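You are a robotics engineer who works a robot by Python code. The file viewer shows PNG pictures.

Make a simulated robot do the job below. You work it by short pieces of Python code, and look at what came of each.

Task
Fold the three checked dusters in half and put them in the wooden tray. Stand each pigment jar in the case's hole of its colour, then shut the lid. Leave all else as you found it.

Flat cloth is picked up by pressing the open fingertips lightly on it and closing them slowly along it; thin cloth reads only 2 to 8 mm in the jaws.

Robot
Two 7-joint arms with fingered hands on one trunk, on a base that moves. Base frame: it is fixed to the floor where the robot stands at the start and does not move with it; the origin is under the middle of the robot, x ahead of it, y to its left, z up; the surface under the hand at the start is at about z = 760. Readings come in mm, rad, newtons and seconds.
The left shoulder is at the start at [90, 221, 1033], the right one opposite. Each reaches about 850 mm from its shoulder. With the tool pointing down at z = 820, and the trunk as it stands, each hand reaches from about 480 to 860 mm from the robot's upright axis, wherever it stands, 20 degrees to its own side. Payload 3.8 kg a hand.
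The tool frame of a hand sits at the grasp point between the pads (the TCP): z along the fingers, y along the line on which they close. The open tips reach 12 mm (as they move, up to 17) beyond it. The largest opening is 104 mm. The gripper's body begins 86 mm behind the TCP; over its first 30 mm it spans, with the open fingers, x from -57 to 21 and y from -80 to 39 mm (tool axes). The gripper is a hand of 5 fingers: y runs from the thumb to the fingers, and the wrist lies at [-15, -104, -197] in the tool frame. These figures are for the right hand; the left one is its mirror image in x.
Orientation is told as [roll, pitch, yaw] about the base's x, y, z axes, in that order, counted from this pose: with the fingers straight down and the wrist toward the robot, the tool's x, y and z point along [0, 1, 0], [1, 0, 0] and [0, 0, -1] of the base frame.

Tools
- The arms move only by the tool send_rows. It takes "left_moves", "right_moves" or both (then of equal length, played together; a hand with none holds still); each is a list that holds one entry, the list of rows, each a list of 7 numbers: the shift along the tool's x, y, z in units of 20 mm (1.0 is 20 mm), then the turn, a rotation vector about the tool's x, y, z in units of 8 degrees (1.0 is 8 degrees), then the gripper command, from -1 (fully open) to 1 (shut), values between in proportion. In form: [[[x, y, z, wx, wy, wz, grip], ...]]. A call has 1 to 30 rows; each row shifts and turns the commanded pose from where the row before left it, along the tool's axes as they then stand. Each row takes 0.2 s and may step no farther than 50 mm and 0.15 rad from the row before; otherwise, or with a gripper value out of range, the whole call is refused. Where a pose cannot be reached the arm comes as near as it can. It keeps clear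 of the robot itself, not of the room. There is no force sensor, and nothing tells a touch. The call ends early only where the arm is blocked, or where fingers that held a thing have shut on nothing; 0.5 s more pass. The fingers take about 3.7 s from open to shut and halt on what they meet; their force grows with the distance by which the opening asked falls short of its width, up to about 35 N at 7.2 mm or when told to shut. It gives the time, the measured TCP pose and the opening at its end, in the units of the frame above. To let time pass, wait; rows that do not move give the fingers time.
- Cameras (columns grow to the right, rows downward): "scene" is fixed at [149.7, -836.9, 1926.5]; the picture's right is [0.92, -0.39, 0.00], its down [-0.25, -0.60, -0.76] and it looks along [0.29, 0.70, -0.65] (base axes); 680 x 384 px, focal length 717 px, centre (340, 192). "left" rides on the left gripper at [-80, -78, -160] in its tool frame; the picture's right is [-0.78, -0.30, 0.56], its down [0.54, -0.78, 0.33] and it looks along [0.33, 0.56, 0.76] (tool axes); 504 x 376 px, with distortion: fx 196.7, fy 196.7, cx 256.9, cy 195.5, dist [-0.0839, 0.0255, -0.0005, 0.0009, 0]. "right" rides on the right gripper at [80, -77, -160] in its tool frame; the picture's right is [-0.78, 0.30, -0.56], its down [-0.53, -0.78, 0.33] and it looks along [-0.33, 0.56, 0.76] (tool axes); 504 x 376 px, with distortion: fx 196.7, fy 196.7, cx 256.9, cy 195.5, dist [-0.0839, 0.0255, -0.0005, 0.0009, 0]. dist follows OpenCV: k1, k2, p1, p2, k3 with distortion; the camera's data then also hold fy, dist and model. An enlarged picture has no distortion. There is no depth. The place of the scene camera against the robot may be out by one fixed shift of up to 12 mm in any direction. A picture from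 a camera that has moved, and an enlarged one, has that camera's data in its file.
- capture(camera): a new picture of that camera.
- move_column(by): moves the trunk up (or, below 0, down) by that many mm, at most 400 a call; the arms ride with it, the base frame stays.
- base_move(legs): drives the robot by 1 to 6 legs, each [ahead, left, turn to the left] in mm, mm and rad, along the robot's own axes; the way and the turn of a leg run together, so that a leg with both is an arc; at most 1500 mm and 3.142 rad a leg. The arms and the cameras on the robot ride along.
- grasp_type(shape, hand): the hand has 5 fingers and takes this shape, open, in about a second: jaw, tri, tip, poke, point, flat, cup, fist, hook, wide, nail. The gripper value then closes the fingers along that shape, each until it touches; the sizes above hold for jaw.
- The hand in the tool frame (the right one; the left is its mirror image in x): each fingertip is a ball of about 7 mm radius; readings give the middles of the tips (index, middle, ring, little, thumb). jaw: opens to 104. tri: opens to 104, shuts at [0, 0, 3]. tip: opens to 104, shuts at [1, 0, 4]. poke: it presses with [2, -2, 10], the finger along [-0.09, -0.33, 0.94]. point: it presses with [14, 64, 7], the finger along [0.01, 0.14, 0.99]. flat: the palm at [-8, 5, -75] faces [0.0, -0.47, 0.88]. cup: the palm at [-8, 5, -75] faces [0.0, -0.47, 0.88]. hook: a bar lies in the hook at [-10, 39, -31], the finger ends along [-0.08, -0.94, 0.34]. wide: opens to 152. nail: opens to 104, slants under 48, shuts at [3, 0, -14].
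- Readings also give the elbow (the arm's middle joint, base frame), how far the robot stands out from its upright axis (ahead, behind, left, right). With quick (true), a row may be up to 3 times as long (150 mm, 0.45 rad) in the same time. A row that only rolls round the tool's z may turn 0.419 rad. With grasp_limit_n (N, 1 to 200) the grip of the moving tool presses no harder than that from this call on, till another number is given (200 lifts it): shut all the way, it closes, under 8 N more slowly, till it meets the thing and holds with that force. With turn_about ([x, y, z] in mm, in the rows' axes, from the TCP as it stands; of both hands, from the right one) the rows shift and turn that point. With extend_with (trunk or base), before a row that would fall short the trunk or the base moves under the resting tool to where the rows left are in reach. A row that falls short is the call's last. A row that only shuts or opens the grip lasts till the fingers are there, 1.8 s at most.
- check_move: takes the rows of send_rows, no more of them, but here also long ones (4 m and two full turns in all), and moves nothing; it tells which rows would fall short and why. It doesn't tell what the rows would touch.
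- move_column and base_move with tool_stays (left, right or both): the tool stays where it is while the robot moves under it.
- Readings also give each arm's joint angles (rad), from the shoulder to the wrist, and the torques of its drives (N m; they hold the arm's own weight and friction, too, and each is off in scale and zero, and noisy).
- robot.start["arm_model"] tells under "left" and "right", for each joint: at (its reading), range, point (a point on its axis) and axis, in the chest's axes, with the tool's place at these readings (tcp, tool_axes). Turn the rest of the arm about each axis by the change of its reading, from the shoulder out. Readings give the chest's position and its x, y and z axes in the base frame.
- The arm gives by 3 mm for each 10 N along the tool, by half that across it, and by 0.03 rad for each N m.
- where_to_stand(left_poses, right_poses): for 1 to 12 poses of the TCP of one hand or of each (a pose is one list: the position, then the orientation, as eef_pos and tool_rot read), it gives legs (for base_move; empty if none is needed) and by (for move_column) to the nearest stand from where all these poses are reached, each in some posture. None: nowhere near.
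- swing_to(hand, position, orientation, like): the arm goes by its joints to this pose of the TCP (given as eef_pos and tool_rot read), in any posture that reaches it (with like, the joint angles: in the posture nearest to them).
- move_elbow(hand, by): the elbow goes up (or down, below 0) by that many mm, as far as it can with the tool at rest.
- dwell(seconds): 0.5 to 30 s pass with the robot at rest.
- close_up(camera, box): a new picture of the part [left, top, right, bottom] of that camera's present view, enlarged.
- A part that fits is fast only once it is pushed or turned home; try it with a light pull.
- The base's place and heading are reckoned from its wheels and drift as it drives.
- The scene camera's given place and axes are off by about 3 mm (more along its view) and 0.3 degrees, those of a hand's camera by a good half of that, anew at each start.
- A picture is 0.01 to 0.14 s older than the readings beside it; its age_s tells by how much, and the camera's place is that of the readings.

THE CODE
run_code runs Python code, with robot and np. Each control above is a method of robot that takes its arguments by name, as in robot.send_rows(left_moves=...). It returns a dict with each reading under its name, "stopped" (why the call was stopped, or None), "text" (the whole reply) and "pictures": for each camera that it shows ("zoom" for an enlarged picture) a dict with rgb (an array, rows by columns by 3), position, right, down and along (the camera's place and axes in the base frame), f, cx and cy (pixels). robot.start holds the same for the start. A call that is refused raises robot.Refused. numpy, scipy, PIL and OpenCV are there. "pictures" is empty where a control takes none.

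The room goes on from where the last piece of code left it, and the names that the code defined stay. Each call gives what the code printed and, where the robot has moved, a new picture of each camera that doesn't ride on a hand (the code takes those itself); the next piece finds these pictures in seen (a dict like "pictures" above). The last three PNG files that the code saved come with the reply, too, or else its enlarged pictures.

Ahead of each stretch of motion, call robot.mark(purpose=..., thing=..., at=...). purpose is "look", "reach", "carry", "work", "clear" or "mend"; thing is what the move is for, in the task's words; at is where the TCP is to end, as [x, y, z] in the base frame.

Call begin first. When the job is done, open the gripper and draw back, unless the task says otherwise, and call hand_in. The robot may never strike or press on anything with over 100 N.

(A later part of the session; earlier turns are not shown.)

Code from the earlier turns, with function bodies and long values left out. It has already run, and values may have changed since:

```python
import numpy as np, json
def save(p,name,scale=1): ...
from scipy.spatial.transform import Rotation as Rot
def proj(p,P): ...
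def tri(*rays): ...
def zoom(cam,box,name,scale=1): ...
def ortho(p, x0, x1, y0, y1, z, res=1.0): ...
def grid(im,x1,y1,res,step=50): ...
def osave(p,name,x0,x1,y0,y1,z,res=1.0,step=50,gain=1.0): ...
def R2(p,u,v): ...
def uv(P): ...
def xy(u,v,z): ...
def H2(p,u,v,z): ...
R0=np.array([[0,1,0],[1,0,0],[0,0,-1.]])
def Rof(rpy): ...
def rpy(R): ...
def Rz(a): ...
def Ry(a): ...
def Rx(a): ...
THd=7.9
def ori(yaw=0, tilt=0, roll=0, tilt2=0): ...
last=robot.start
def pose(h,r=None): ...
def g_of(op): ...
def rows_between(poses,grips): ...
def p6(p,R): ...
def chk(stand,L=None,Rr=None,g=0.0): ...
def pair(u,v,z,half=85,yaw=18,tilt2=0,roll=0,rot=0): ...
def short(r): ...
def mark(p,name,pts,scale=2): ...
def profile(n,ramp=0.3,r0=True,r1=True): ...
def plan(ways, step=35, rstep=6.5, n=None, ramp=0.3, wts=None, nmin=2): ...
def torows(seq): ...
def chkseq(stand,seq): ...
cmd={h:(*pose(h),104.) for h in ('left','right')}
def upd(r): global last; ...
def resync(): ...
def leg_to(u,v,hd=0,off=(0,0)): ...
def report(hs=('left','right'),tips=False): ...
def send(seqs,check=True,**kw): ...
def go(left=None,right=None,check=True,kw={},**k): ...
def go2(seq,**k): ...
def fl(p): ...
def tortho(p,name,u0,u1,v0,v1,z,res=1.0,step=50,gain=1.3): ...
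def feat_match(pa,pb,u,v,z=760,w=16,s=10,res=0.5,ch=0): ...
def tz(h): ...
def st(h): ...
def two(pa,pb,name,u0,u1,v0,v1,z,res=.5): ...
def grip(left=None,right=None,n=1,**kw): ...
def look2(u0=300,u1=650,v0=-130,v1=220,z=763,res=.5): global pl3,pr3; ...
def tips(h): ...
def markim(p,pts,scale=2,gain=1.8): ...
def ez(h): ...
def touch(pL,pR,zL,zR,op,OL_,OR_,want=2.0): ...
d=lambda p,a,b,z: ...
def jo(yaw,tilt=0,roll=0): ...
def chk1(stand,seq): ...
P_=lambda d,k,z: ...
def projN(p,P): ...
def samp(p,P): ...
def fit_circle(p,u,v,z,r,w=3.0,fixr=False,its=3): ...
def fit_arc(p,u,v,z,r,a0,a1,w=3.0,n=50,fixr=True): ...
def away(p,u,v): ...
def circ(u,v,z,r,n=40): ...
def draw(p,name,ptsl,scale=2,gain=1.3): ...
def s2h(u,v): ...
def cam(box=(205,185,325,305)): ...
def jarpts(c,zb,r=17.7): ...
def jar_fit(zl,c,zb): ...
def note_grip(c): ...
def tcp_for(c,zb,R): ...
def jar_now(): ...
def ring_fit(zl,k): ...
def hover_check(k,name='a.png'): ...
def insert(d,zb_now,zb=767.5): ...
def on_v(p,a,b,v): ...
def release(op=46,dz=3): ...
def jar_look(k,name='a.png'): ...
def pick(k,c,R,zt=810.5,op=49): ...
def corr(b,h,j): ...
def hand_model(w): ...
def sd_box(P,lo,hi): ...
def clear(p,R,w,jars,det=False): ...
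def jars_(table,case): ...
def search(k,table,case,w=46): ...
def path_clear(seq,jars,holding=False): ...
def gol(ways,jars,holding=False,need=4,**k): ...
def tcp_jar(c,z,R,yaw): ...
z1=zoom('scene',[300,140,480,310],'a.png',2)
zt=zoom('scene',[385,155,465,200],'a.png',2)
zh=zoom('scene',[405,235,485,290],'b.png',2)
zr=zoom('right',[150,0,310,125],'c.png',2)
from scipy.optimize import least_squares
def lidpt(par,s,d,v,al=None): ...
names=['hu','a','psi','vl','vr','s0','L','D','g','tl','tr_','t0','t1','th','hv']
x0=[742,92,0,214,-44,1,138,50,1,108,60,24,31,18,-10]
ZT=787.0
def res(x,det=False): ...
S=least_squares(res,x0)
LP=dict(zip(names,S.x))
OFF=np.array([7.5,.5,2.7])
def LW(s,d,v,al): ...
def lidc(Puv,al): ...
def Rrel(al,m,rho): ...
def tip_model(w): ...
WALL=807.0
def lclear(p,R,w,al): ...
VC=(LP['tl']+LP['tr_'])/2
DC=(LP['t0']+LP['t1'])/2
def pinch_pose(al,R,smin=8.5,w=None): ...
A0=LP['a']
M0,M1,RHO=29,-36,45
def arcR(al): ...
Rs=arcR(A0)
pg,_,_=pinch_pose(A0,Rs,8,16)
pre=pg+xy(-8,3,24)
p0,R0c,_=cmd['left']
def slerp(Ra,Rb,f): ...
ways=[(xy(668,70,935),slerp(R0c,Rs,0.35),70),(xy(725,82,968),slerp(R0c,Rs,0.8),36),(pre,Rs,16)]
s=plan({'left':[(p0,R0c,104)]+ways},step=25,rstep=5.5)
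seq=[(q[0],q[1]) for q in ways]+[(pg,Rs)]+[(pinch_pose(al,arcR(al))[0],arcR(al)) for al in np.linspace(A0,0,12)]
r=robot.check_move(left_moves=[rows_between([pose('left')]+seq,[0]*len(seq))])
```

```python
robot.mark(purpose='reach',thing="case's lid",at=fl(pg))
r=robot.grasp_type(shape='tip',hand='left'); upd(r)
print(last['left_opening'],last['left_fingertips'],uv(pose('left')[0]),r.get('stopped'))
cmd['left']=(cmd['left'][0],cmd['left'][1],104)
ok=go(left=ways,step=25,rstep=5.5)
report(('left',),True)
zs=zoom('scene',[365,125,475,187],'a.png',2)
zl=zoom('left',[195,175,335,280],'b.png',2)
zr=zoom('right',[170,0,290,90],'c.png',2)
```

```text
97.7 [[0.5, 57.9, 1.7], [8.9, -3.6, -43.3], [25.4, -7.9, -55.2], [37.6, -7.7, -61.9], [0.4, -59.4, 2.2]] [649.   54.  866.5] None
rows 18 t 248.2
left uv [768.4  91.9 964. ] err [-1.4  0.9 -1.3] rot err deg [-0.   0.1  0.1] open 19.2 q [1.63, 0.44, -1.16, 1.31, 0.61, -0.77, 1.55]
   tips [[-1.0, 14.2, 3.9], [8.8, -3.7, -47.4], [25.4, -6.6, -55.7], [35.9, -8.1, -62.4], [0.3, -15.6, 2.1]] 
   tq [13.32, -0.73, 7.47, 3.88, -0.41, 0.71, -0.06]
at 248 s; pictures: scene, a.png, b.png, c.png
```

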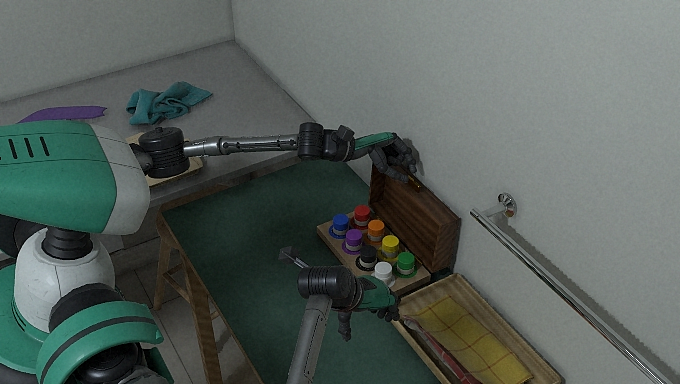

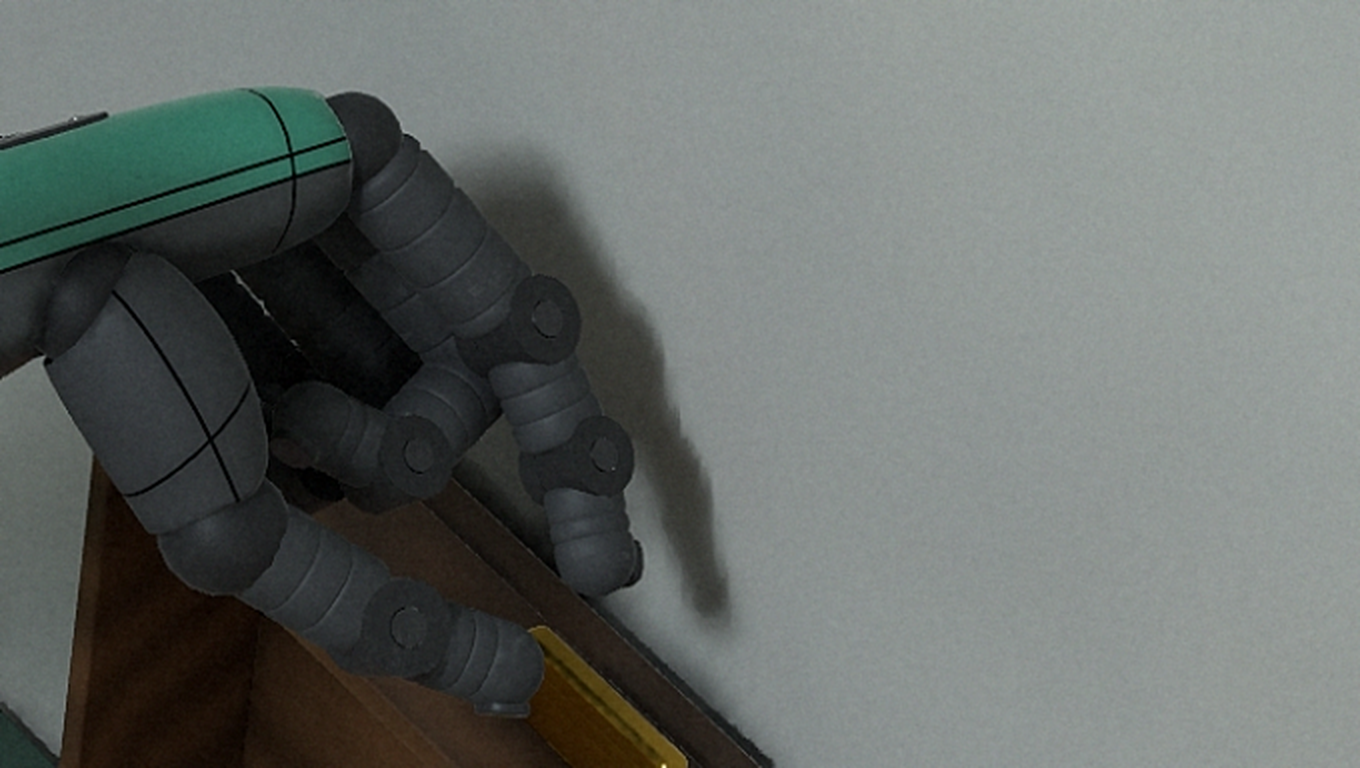

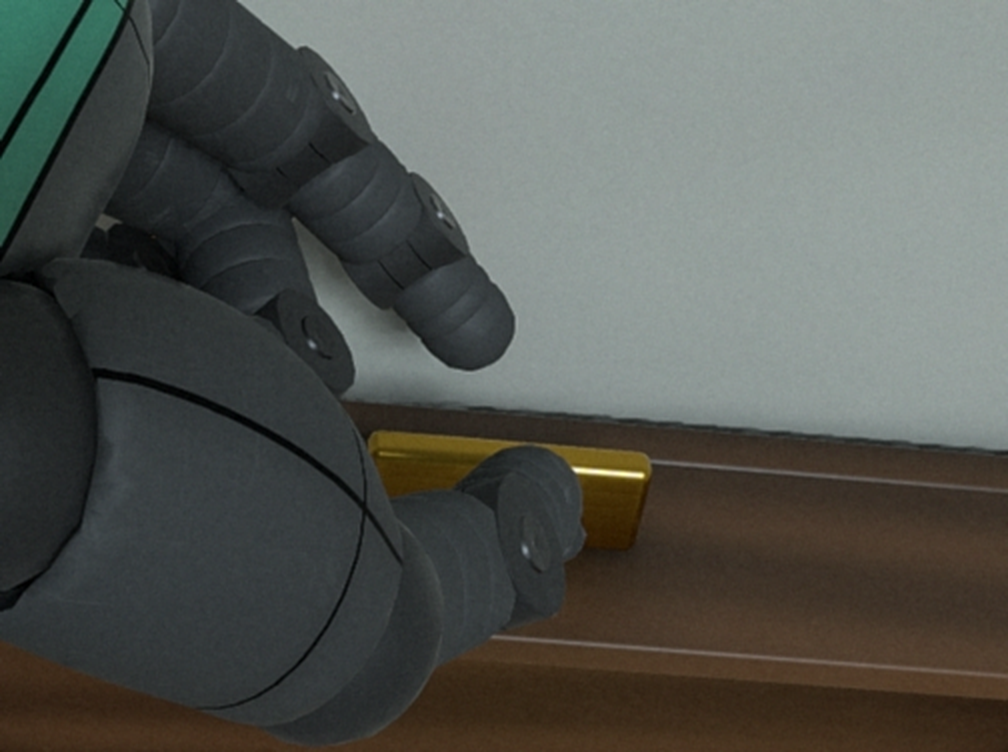

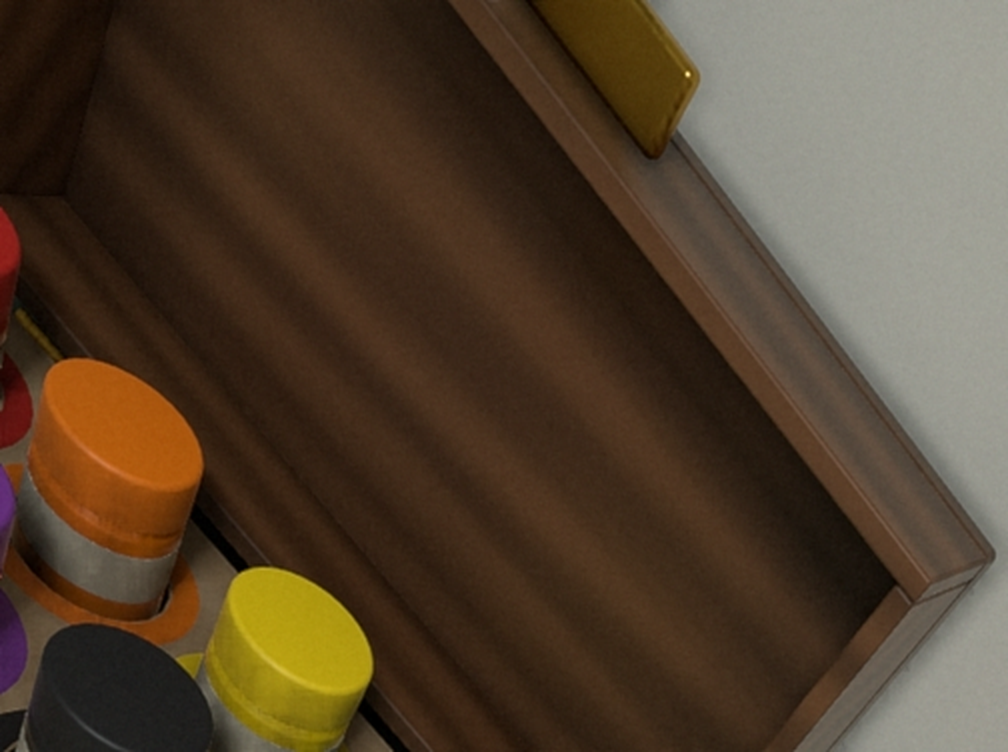

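```python
p,R=pose('left'); T=np.array(last['left_fingertips'])
fi=p+R@T[0]; th_=p+R@T[4]
print('index',uv(fi),'thumb',uv(th_))
def perp(rayv,P):
    o,d=rayv; q=P-o; return q-(q@d)*d
os_=[perp(R2(zs,593,556),fi),perp(R2(zs,503,665),th_)]; ol=[perp(R2(zl,470,325),fi),perp(R2(zl,532,495),th_)]
print('scene off',[uv(x) for x in os_],'left off',[uv(x) for x in ol])
os_=np.mean(os_,0); ol=np.mean(ol,0)
for nm,a,b_,ss in [('top front right',(574,553),(653,472),(LP['L']+LP['th'],LP['t0'],LP['tr_'])),('top back right',(608,538),(652,450),(LP['L']+LP['th'],LP['t1'],LP['tr_'])),('top front left',(378,361),(366,447),(LP['L']+LP['th'],LP['t0'],LP['tl'])),('top back left',(408,348),(370,428),(LP['L']+LP['th'],LP['t1'],LP['tl'])),('root front right',(561,653),(636,550),(LP['L'],LP['t0'],LP['tr_']))]:
    o1,d1=R2(zt,*a); o2,d2=R2(zl,*b_)
    P,e=tri((o1+os_,d1),(o2+ol,d2)); print(nm,uv(P),np.round(e,1),'model',LW(*ss,A0),'diff',uv(P)-LW(*ss,A0))
for nm,a,b_ in [('PIP hub',(547,317),(341,91)),('DIP hub',(605,454),(440,211))]:
    o1,d1=R2(zs,*a); o2,d2=R2(zl,*b_); P,e=tri((o1+os_,d1),(o2+ol,d2)); print(nm,R.T@(P-p),np.round(e,1),uv(P))
zl2=zoom('left',[150,120,400,308],'a.png',2)
pts=[xy(*LW(s_,d_,v_,A0)) for s_ in (LP['L'],) for d_ in (0.4,LP['D']) for v_ in np.linspace(LP['vr'],LP['vl'],60)]
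pts2=[xy(*LW(s_,d_,v_,A0)) for s_ in (LP['L'],LP['L']+LP['th']) for d_ in (LP['t0'],LP['t1']) for v_ in np.linspace(LP['tr_'],LP['tl'],12)]
_=draw(zl2,'a.png',[(pts,(255,0,0)),(pts2,(0,255,255)),([fi,th_],(255,255,0))])
```

```text
index [782.9  93.6 966.1] thumb [755.3  85.5 958.1]
scene off [array([ 7.3, -2.1,  3.6]), array([ 4.7, -0.7,  2.8])] left off [array([-0.2,  0.6, -0.3]), array([-2.2,  1.6, -2.2])]
top front right [777.   63.1 941.8] [0.4 0.4] model [777.3  63.3 943. ] diff [-0.4 -0.2 -1.2]
top back right [781.7  62.8 942. ] [0.1 0.1] model [782.4  63.3 942.6] diff [-0.7 -0.5 -0.6]
top front left [778.1 107.5 940.9] [0.4 0.4] model [777.1 106.5 943. ] diff [ 1.   1.1 -2.1]
top back left [782.3 107.2 941.2] [0.1 0.1] model [782.2 106.5 942.6] diff [ 0.   0.7 -1.4]
root front right [775.9  62.9 925.3] [0.1 0.1] model [776.   63.3 926. ] diff [-0.2 -0.4 -0.7]
PIP hub [-11.6  32.5 -33.3] [0. 0.] [ 783.6  115.2 1003. ]
DIP hub [-7.6 24.5 -8.8] [0. 0.] [787.  100.2 981.9]
at 248 s; pictures: a.png
```

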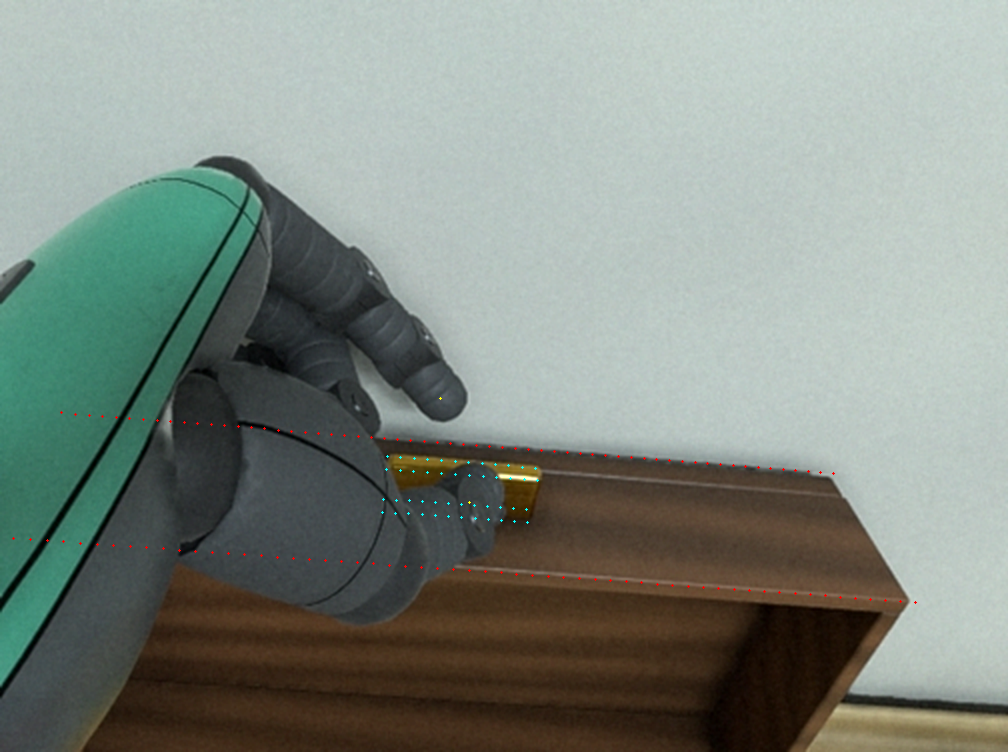

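```python
OFF=OFF+np.array([-0.2,0,-1.0])
p,R,_=cmd['left']
seq=[(p+xy(*d),R,16) for d in [(3,-1.5,-2.5),(7,-3.5,-8),(8.6,-4.5,-15),(8.6,-4.5,-21),(8.6,-4.5,-24)]]
ok=send({'left':[cmd['left']]+seq},grasp_limit_n=6); report(('left',),True)
def tipsl(al):
    p,R=pose('left'); T=np.array(last['left_fingertips']); out=lidc(np.array([uv(p+R@T[0]),uv(p+R@T[4])]),al)-[LP['L'],DC,VC]
    print('index (s,d,v)',out[0],'thumb',out[1]); return out
o=tipsl(A0)
e=uv(pose('left')[0])-uv(cmd['left'][0])
if ok and abs(e[2]+1.3)<1.5 and abs(e[0]+1.4)<1.5:
    p,R,_=cmd['left']
    ok=send({'left':[cmd['left'],(p+xy(0,0,-0.7),R,0),(p+xy(0,0,-1.5),R,0),(p+xy(0,0,-1.5),R,0),(p+xy(0,0,-1.5),R,0)]},grasp_limit_n=6); report(('left',),True); tipsl(A0)
zs=zoom('scene',[380,145,460,190],'a.png',2)
zl=zoom('left',[195,175,335,280],'b.png',2)
zr=zoom('right',[200,0,280,60],'c.png',2)
```

```text
left uv [777.   87.1 942.3] err [-1.5  0.7  1. ] rot err deg [-0.1  0.1  0.2] open 13.7 q [1.6, 0.4, -1.17, 1.25, 0.58, -0.72, 1.56]
   tips [[-1.0, 15.1, 3.7], [8.8, -4.1, -46.3], [25.7, -6.2, -54.4], [36.6, -8.9, -62.5], [-1.0, -14.9, 3.6]] 
   tq [12.13, -1.52, 6.41, 2.84, -0.25, 0.54, -0.2]
index (s,d,v) [21.  12.3  4.6] thumb [ 10.7 -13.9  -5.6]
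at 250 s; pictures: scene, a.png, b.png, c.png
```

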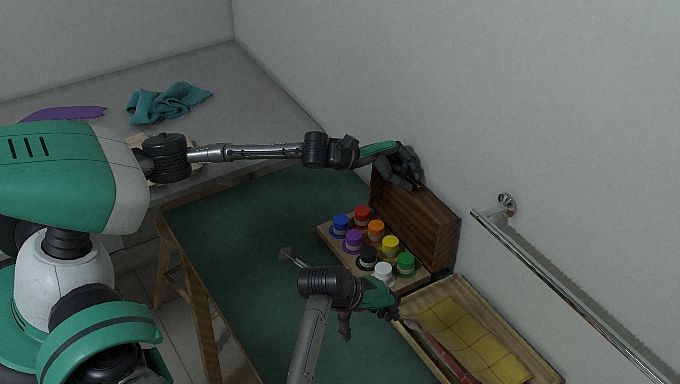

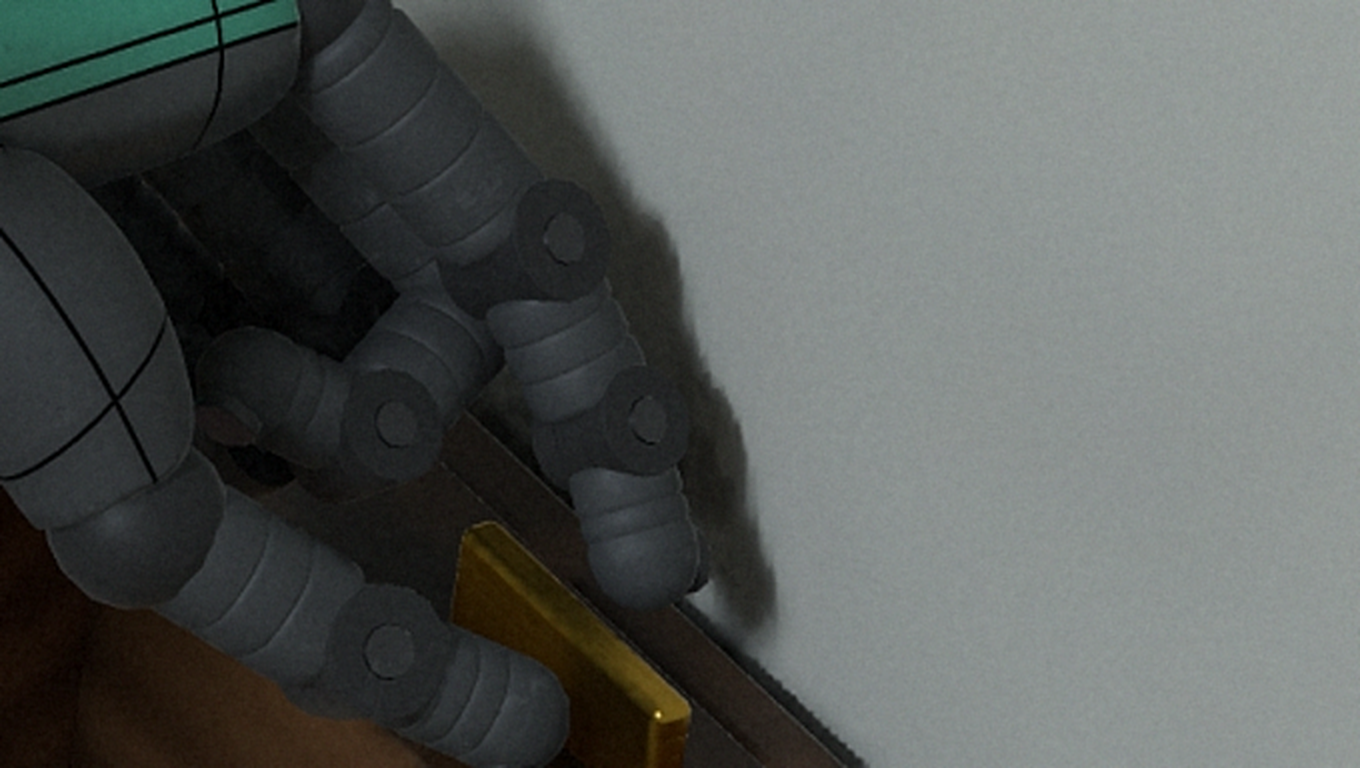

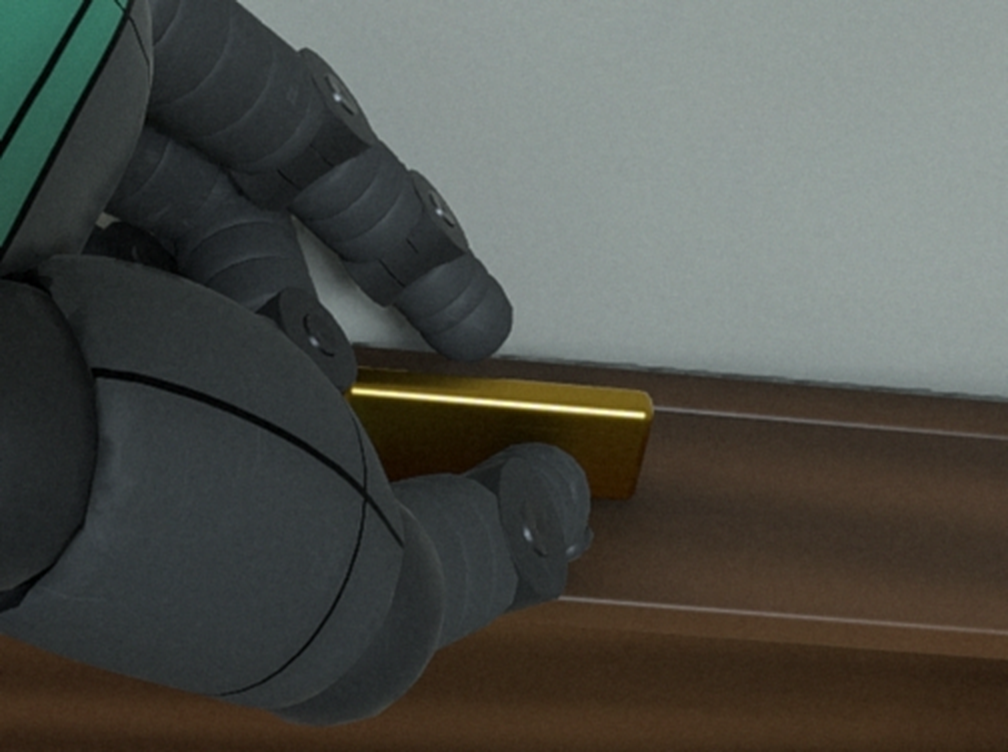

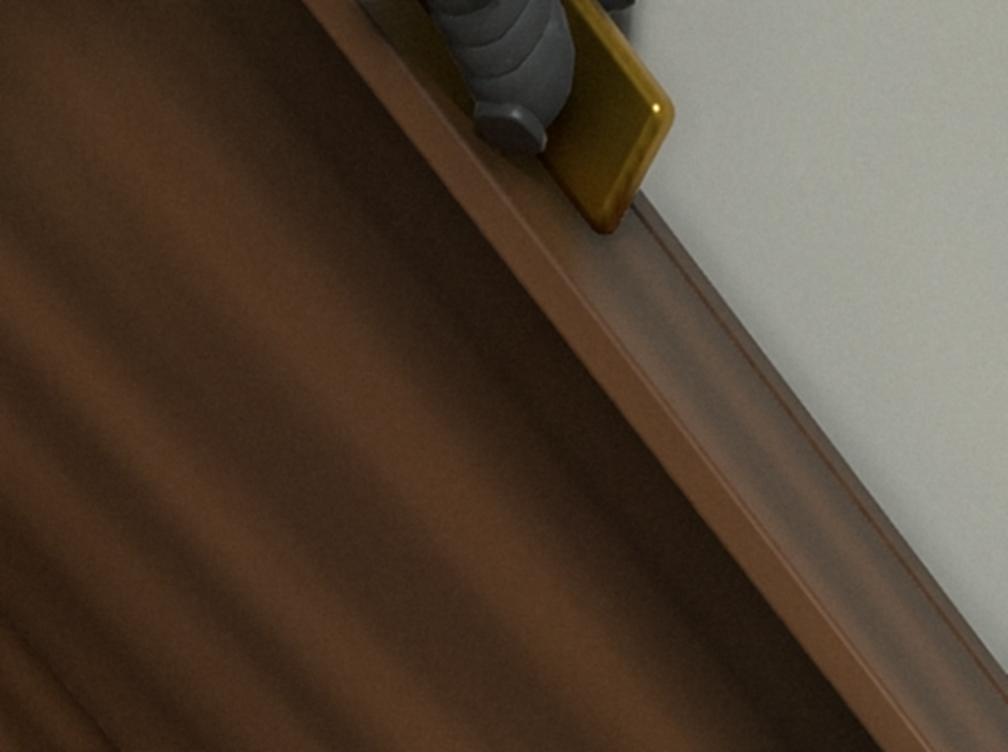

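```python
p,R,_=cmd['left']
ok=send({'left':[cmd['left'],(p,R,0)]},check=False,grasp_limit_n=6); report(('left',),True); tipsl(A0)
print(last['text'][:200] if 'text' in last else '')
zs=zoom('scene',[380,152,460,197],'a.png',2)
zl=zoom('left',[195,175,335,280],'b.png',2)
zr=zoom('right',[200,0,280,60],'c.png',2)
```

```text
left uv [776.9  86.3 940.2] err [-1.5 -0.1 -1.1] rot err deg [0.1 0.3 0.2] open 4.1 q [1.6, 0.4, -1.17, 1.25, 0.58, -0.72, 1.56]
   tips [[-1.5, 9.4, 4.3], [8.5, -2.9, -51.3], [25.1, -7.3, -60.6], [35.9, -7.6, -67.1], [-1.6, -9.7, 2.9]] 
   tq [14.07, -0.4, 7.51, 2.76, -0.57, 0.64, -0.13]
index (s,d,v) [16.9  7.8  1.1] thumb [11.3 -9.6 -4.6]
time_s: 250.8
left_eef_pos: [757.7, 192.3, 940.2]
left_tool_rot: [-0.818, -0.281, 0.499]
left_opening: 4.1
left_shape: tip
left_fingertips: [[-1.5, 9.4, 4.3], [8.5, -2.9, -51.3], [25.1, -7.3, -60.6],
at 251 s; pictures: scene, a.png, b.png, c.png
```

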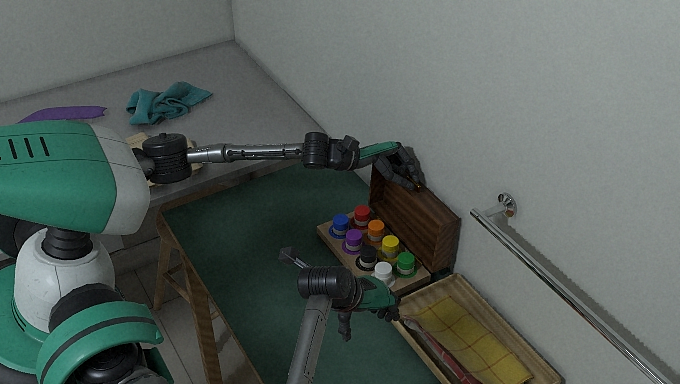

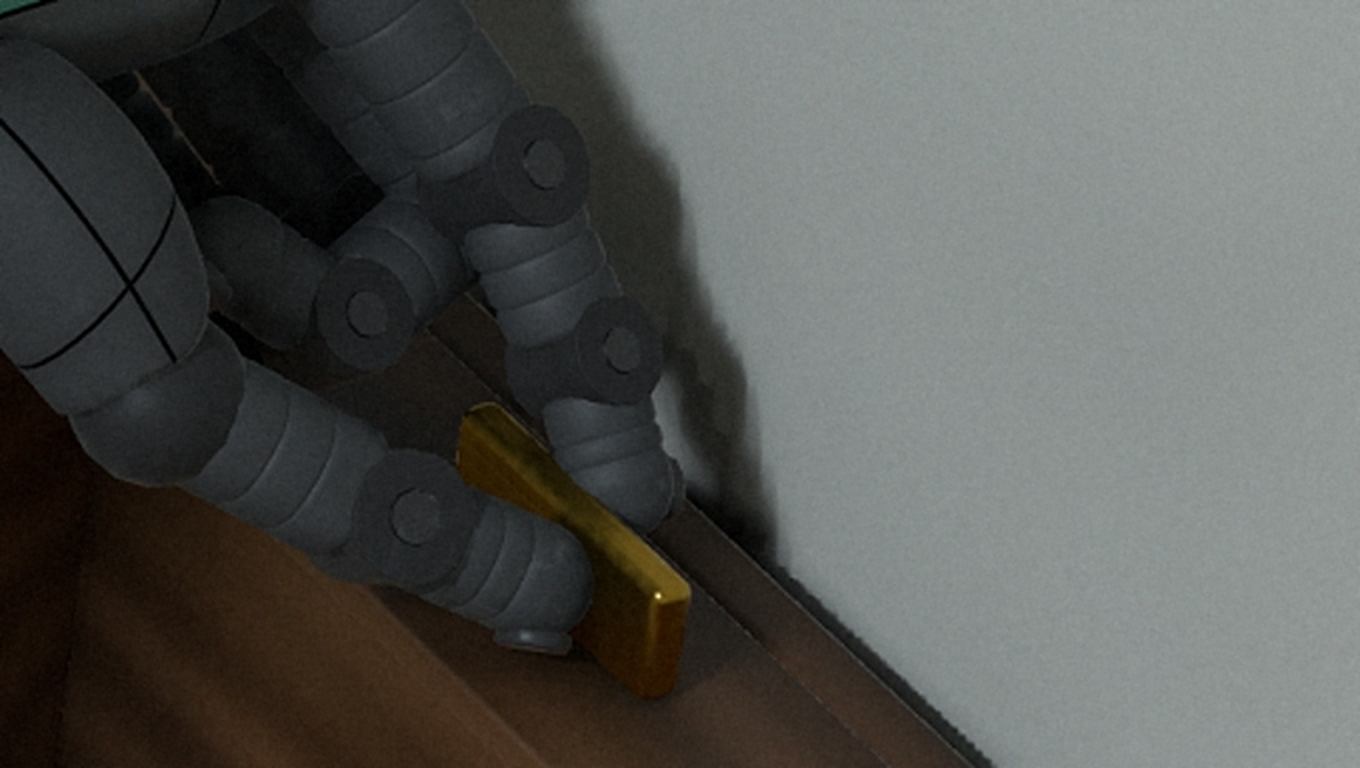

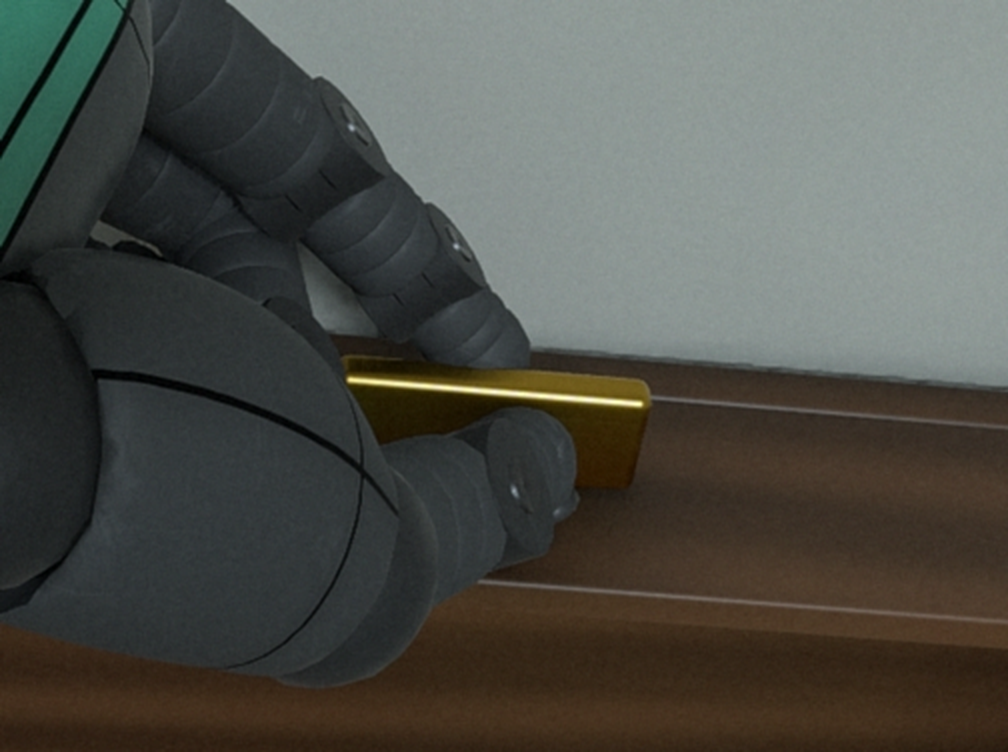

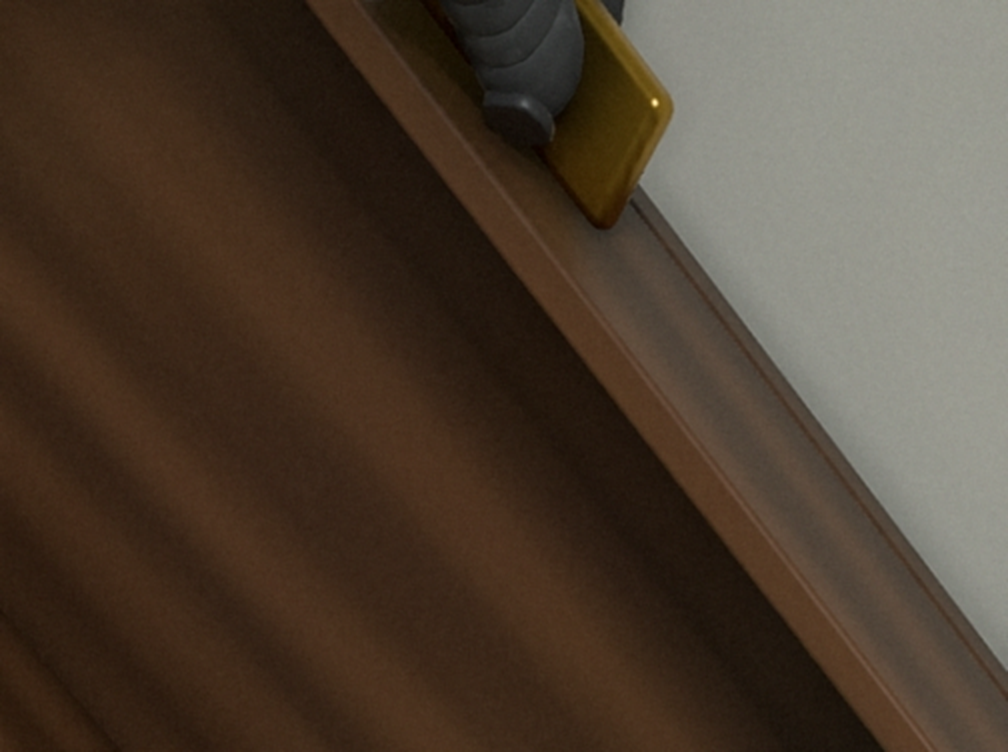

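```python
M1,RHO1=-32,50
def arcR(al):
    f=al/A0; return Rrel(al,M1+(M0-M1)*f,RHO1+(RHO-RHO1)*f)
MID=np.array([-1.5,-0.15,3.6])
c0=lidc(uv(cmd['left'][0]+cmd['left'][1]@MID-xy(1.5,0,1.1)),A0)[0]-[LP['L'],DC,VC]; print(c0)
def arc(al,ds=0):
    R=arcR(al); f=min((A0-al)/30,1)
    s_=c0[0]*(1-f)+13.3*f+ds; d_=c0[1]*(1-f)
    P=lidpt({**LP,'psi':0},LP['L']+s_,DC+d_,VC+c0[2],al)+OFF
    return (xy(*P)-R@MID+xy(1.5,0,1.1),R,0)
print(uv(arc(A0)[0])-uv(cmd['left'][0]))
robot.mark(purpose='work',thing="case's lid",at=fl(arc(0)[0]))
als=A0+(50-A0)*profile(12,0.35)[1:]
print(np.round(als,1))
ok=send({'left':[cmd['left']]+[arc(a) for a in als]},grasp_limit_n=6); report(('left',),True); tipsl(50)
zs=zoom('scene',[300,150,480,310],'a.png',2)
def lidwire(al):
    L,D,vl,vr=LP['L'],LP['D'],LP['vl'],LP['vr']; pts=[]
    for f in np.linspace(0,1,25):
        pts+=[(L,0.4,vr+(vl-vr)*f),(L,D,vr+(vl-vr)*f),(2.5+(L-2.5)*f,0.4,vr),(2.5+(L-2.5)*f,D,vr),(L,D*f,vr),(L,D*f,vl)]
    return [xy(*lidpt(LP,*q,al)) for q in pts]
def casewire():
    L,vl,vr=LP['L'],LP['vl'],LP['vr']; pts=[]
    for f in np.linspace(0,1,25): pts+=[(L,-0.5,vr+(vl-vr)*f),(2.5+(L-2.5)*f,-0.5,vr)]
    return [xy(*lidpt(LP,*q,0)) for q in pts]
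_=draw(zs,'a.png',[(lidwire(50),(255,0,0)),(casewire(),(0,255,255))])
zl=zoom('left',[195,175,335,280],'b.png',2)
r=robot.capture(camera='right'); save(r['pictures']['right'],'c.png',2)
```

```text
[14.  -0.9 -1.7]
[0. 0. 0.]
[93.4 90.8 86.9 82.1 77.1 72.2 67.2 62.3 57.5 53.5 50.9 50. ]
left uv [665.3  87.4 920. ] err [-1.2  0.6 -0.9] rot err deg [0.  0.1 0.1] open 3.0 q [1.25, 0.72, -1.06, 1.73, 0.17, -0.29, 1.56]
   tips [[-1.1, 8.0, 4.3], [8.5, -2.7, -54.9], [24.8, -6.3, -61.3], [37.4, -6.6, -66.2], [-1.7, -9.0, 3.7]] 
   tq [10.24, 1.55, 7.36, 4.42, -0.23, 0.35, -0.09]
index (s,d,v) [12.6  8.5 -1.2] thumb [13.3 -8.5 -1.2]
at 254 s; pictures: scene, a.png, b.png, c.png
```

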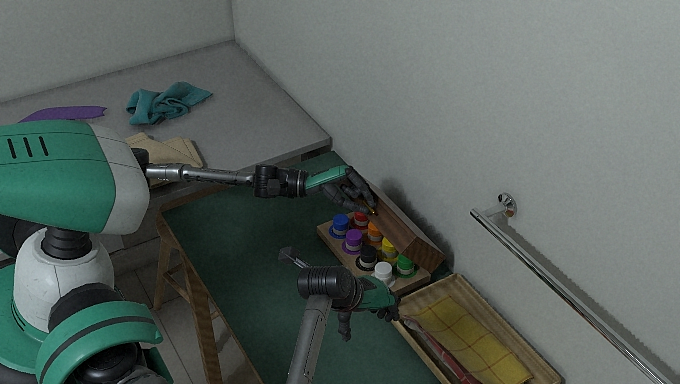

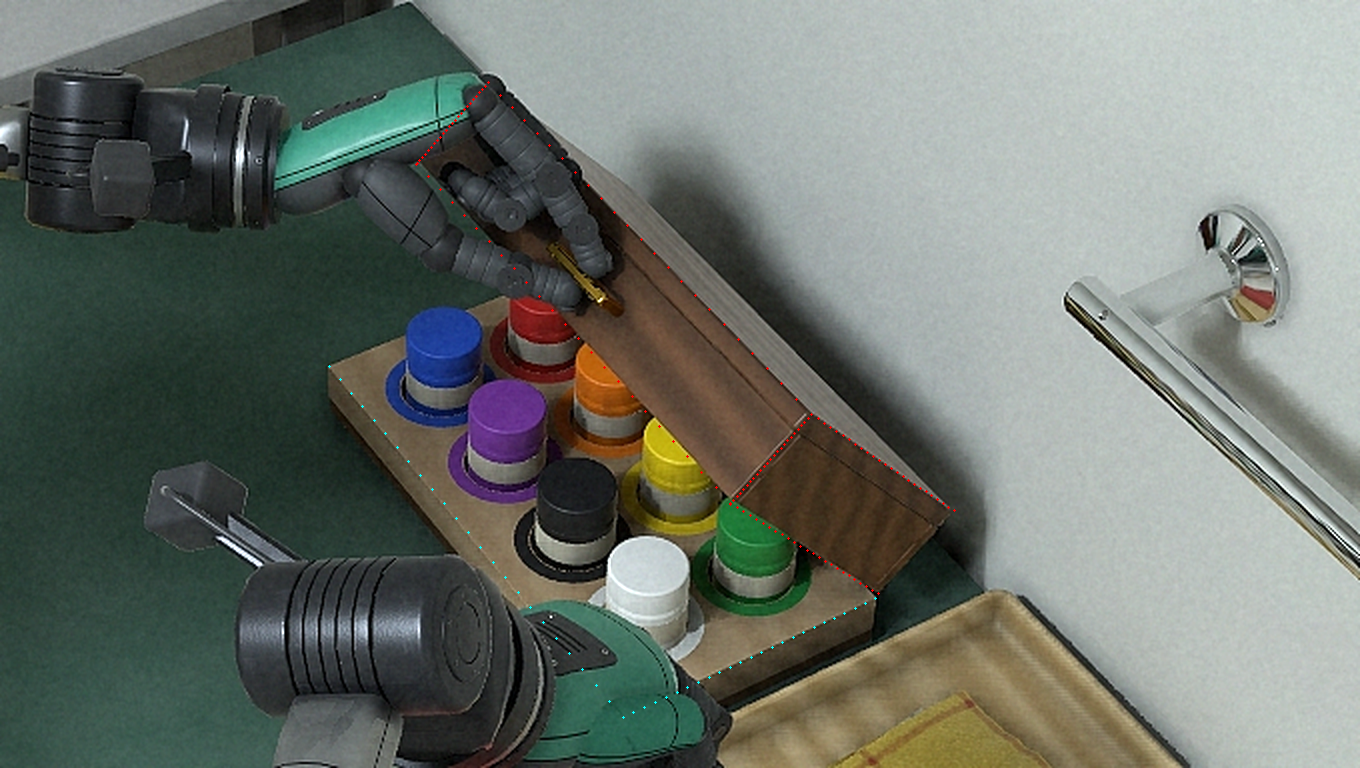

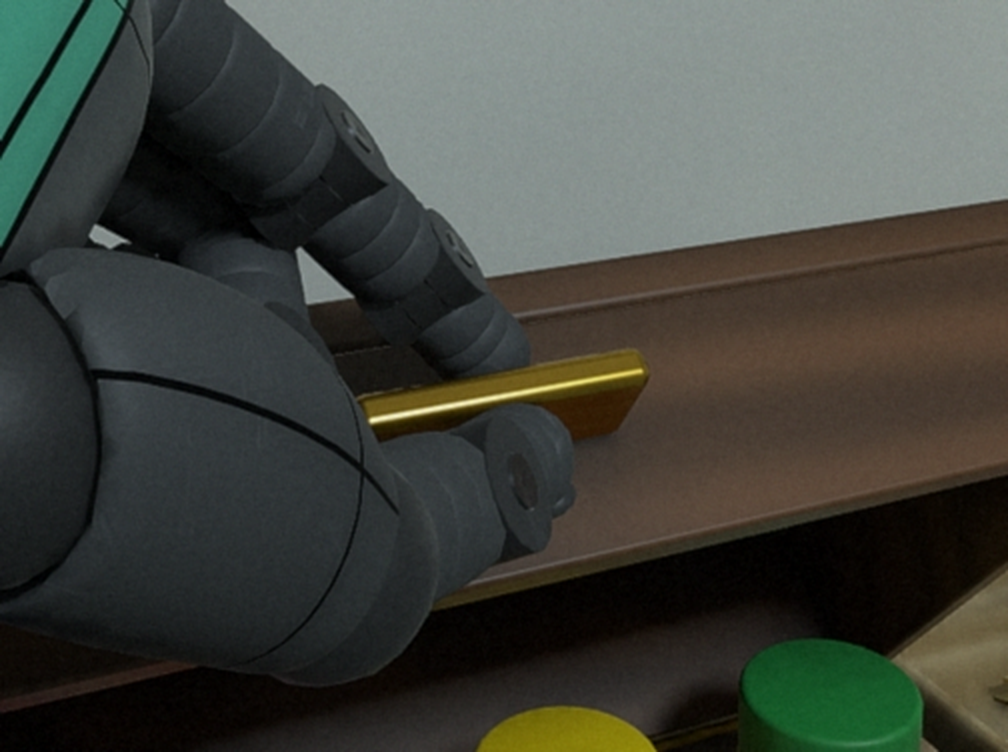

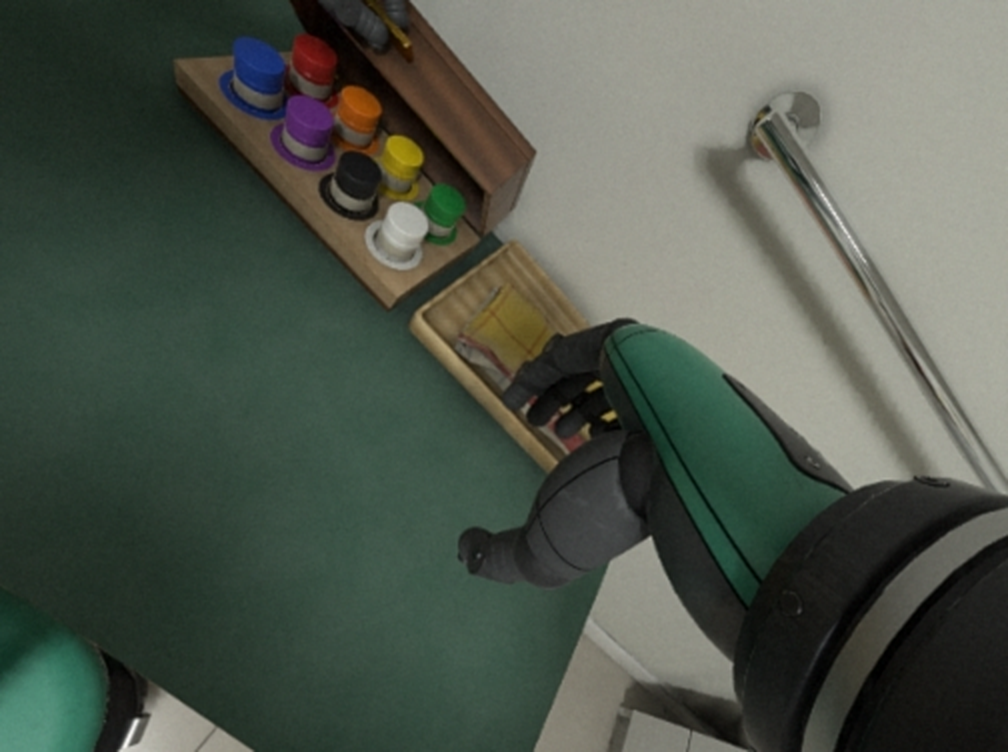

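```python
als=50+(-0.4-50)*profile(14,0.4)[1:]
print(np.round(als,1))
seq=[arc(a) for a in als]
for a,q in zip(als[-6:],seq[-6:]): print(round(a,1),uv(q[0]),{k:round(float(x),1) for k,x in lclear(q[0]-xy(1.5,0,1.1),q[1],4,a).items() if x<40})
p,R,_=seq[-1]; print('wrist',uv(p+R@[15,-104,-197]))
pw,Rw=pose('left'); print('wrist px now',proj(zs,pw+Rw@[15,-104,-197]-xy(*OFF))*2)
assert lclear(p,R,4,0)['table']>10
ok=send({'left':[cmd['left']]+seq},grasp_limit_n=6); report(('left',),True); tipsl(0)
zs=zoom('scene',[270,170,470,310],'a.png',2)
_=draw(zs,'a.png',[(lidwire(0),(255,0,0))])
zl=zoom('left',[195,150,375,285],'b.png',2)
zr=zoom('right',[75,0,285,157],'c.png',2)
```

```text
[49.3 47.2 44.  39.8 34.9 29.9 24.8 19.7 14.7  9.8  5.6  2.4  0.3 -0.4]
14.7 [606.7  86.5 851.1] {'lid_f': 3.8, 'lid_t': 7.2, 'lid_rest': 3.5, 'tab': -1.5, 'jars': 21.1}
9.8 [602.2  86.5 839.2] {'table': 37.5, 'lid_f': 3.5, 'lid_t': 7.5, 'lid_rest': 4.2, 'tab': -1.9, 'case': 32.6, 'jars': 20.6}
5.6 [599.1  86.4 828.6] {'table': 27.5, 'lid_f': 3.3, 'lid_t': 7.7, 'lid_rest': 4.7, 'tab': -2.3, 'case': 23.5, 'jars': 19.5}
2.4 [597.2  86.4 820.1] {'table': 19.7, 'lid_f': 3.1, 'lid_t': 7.9, 'lid_rest': 5.2, 'tab': -2.6, 'case': 17.0, 'jars': 21.0}
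0.3 [596.2  86.3 814.8] {'table': 14.8, 'lid_f': 3.0, 'lid_t': 8.0, 'lid_rest': 5.7, 'tab': -2.8, 'case': 13.6, 'jars': 22.1}
-0.4 [596.   86.3 812.9] {'table': 13.1, 'lid_f': 2.9, 'lid_t': 8.0, 'lid_rest': 5.9, 'tab': -2.9, 'case': 12.5, 'jars': 22.5}
wrist [464.6 266.1 829.2]
wrist px now [ 89.2 149.4]
STOPPED stopped in row 10 (left hand): the arm was blocked; the commanded pose is now the measured one
time_s: 256.2
left_eef_pos: [591.2, 171.0, 859.3]
left_tool_rot: [-0.375, -0.976, -0.372]
left_opening: 3.0
left_shape: tip
left_fingertips: [[-0.9, 6.8, 4.0], [8.8, -1.9, -58.2], [24.8, -4.8, -65.9], [36.0, -5.5, -69.1], [-1.8, -9.9, 2.5]]
left_joint angles: [0.937, 0.757, -0.908, 1.792, -0.152, 0.019, 1.318]
left_joint torques: [2.57, -7.36, 7.24, 4.3, 0.02, 0.03, -0.11]
left_elbow: [155.0, 507.0, 865.0]
right_eef_pos: [504.6, -104.0, 920.5]
right_tool_rot: [0.0, -0.002, 0.398]
right_opening: 61.8
right_shape: jaw
right_fingertips: [[6.5, 38.5, 4.6], [-11.3, 38.5, 3.9], [-27.5, 39.3, 0.5], [
left uv [609.1  88.1 859.3] err [13.1  1.8 46.4] rot err deg [ -0.1  -4.1 -11.7] open 3.0 q [0.94, 0.76, -0.91, 1.79, -0.15, 0.02, 1.32]
   tips [[-0.9, 6.8, 4.0], [8.8, -1.9, -58.2], [24.8, -4.8, -65.9], [36.0, -5.5, -69.1], [-1.8, -9.9, 2.5]] 
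   tq [2.57, -7.36, 7.24, 4.3, 0.02, 0.03, -0.11]
index (s,d,v) [-5.1 52.2 -1.8] thumb [ 4.5 39.4  3.2]
at 256 s; pictures: scene, a.png, b.png, c.png
```

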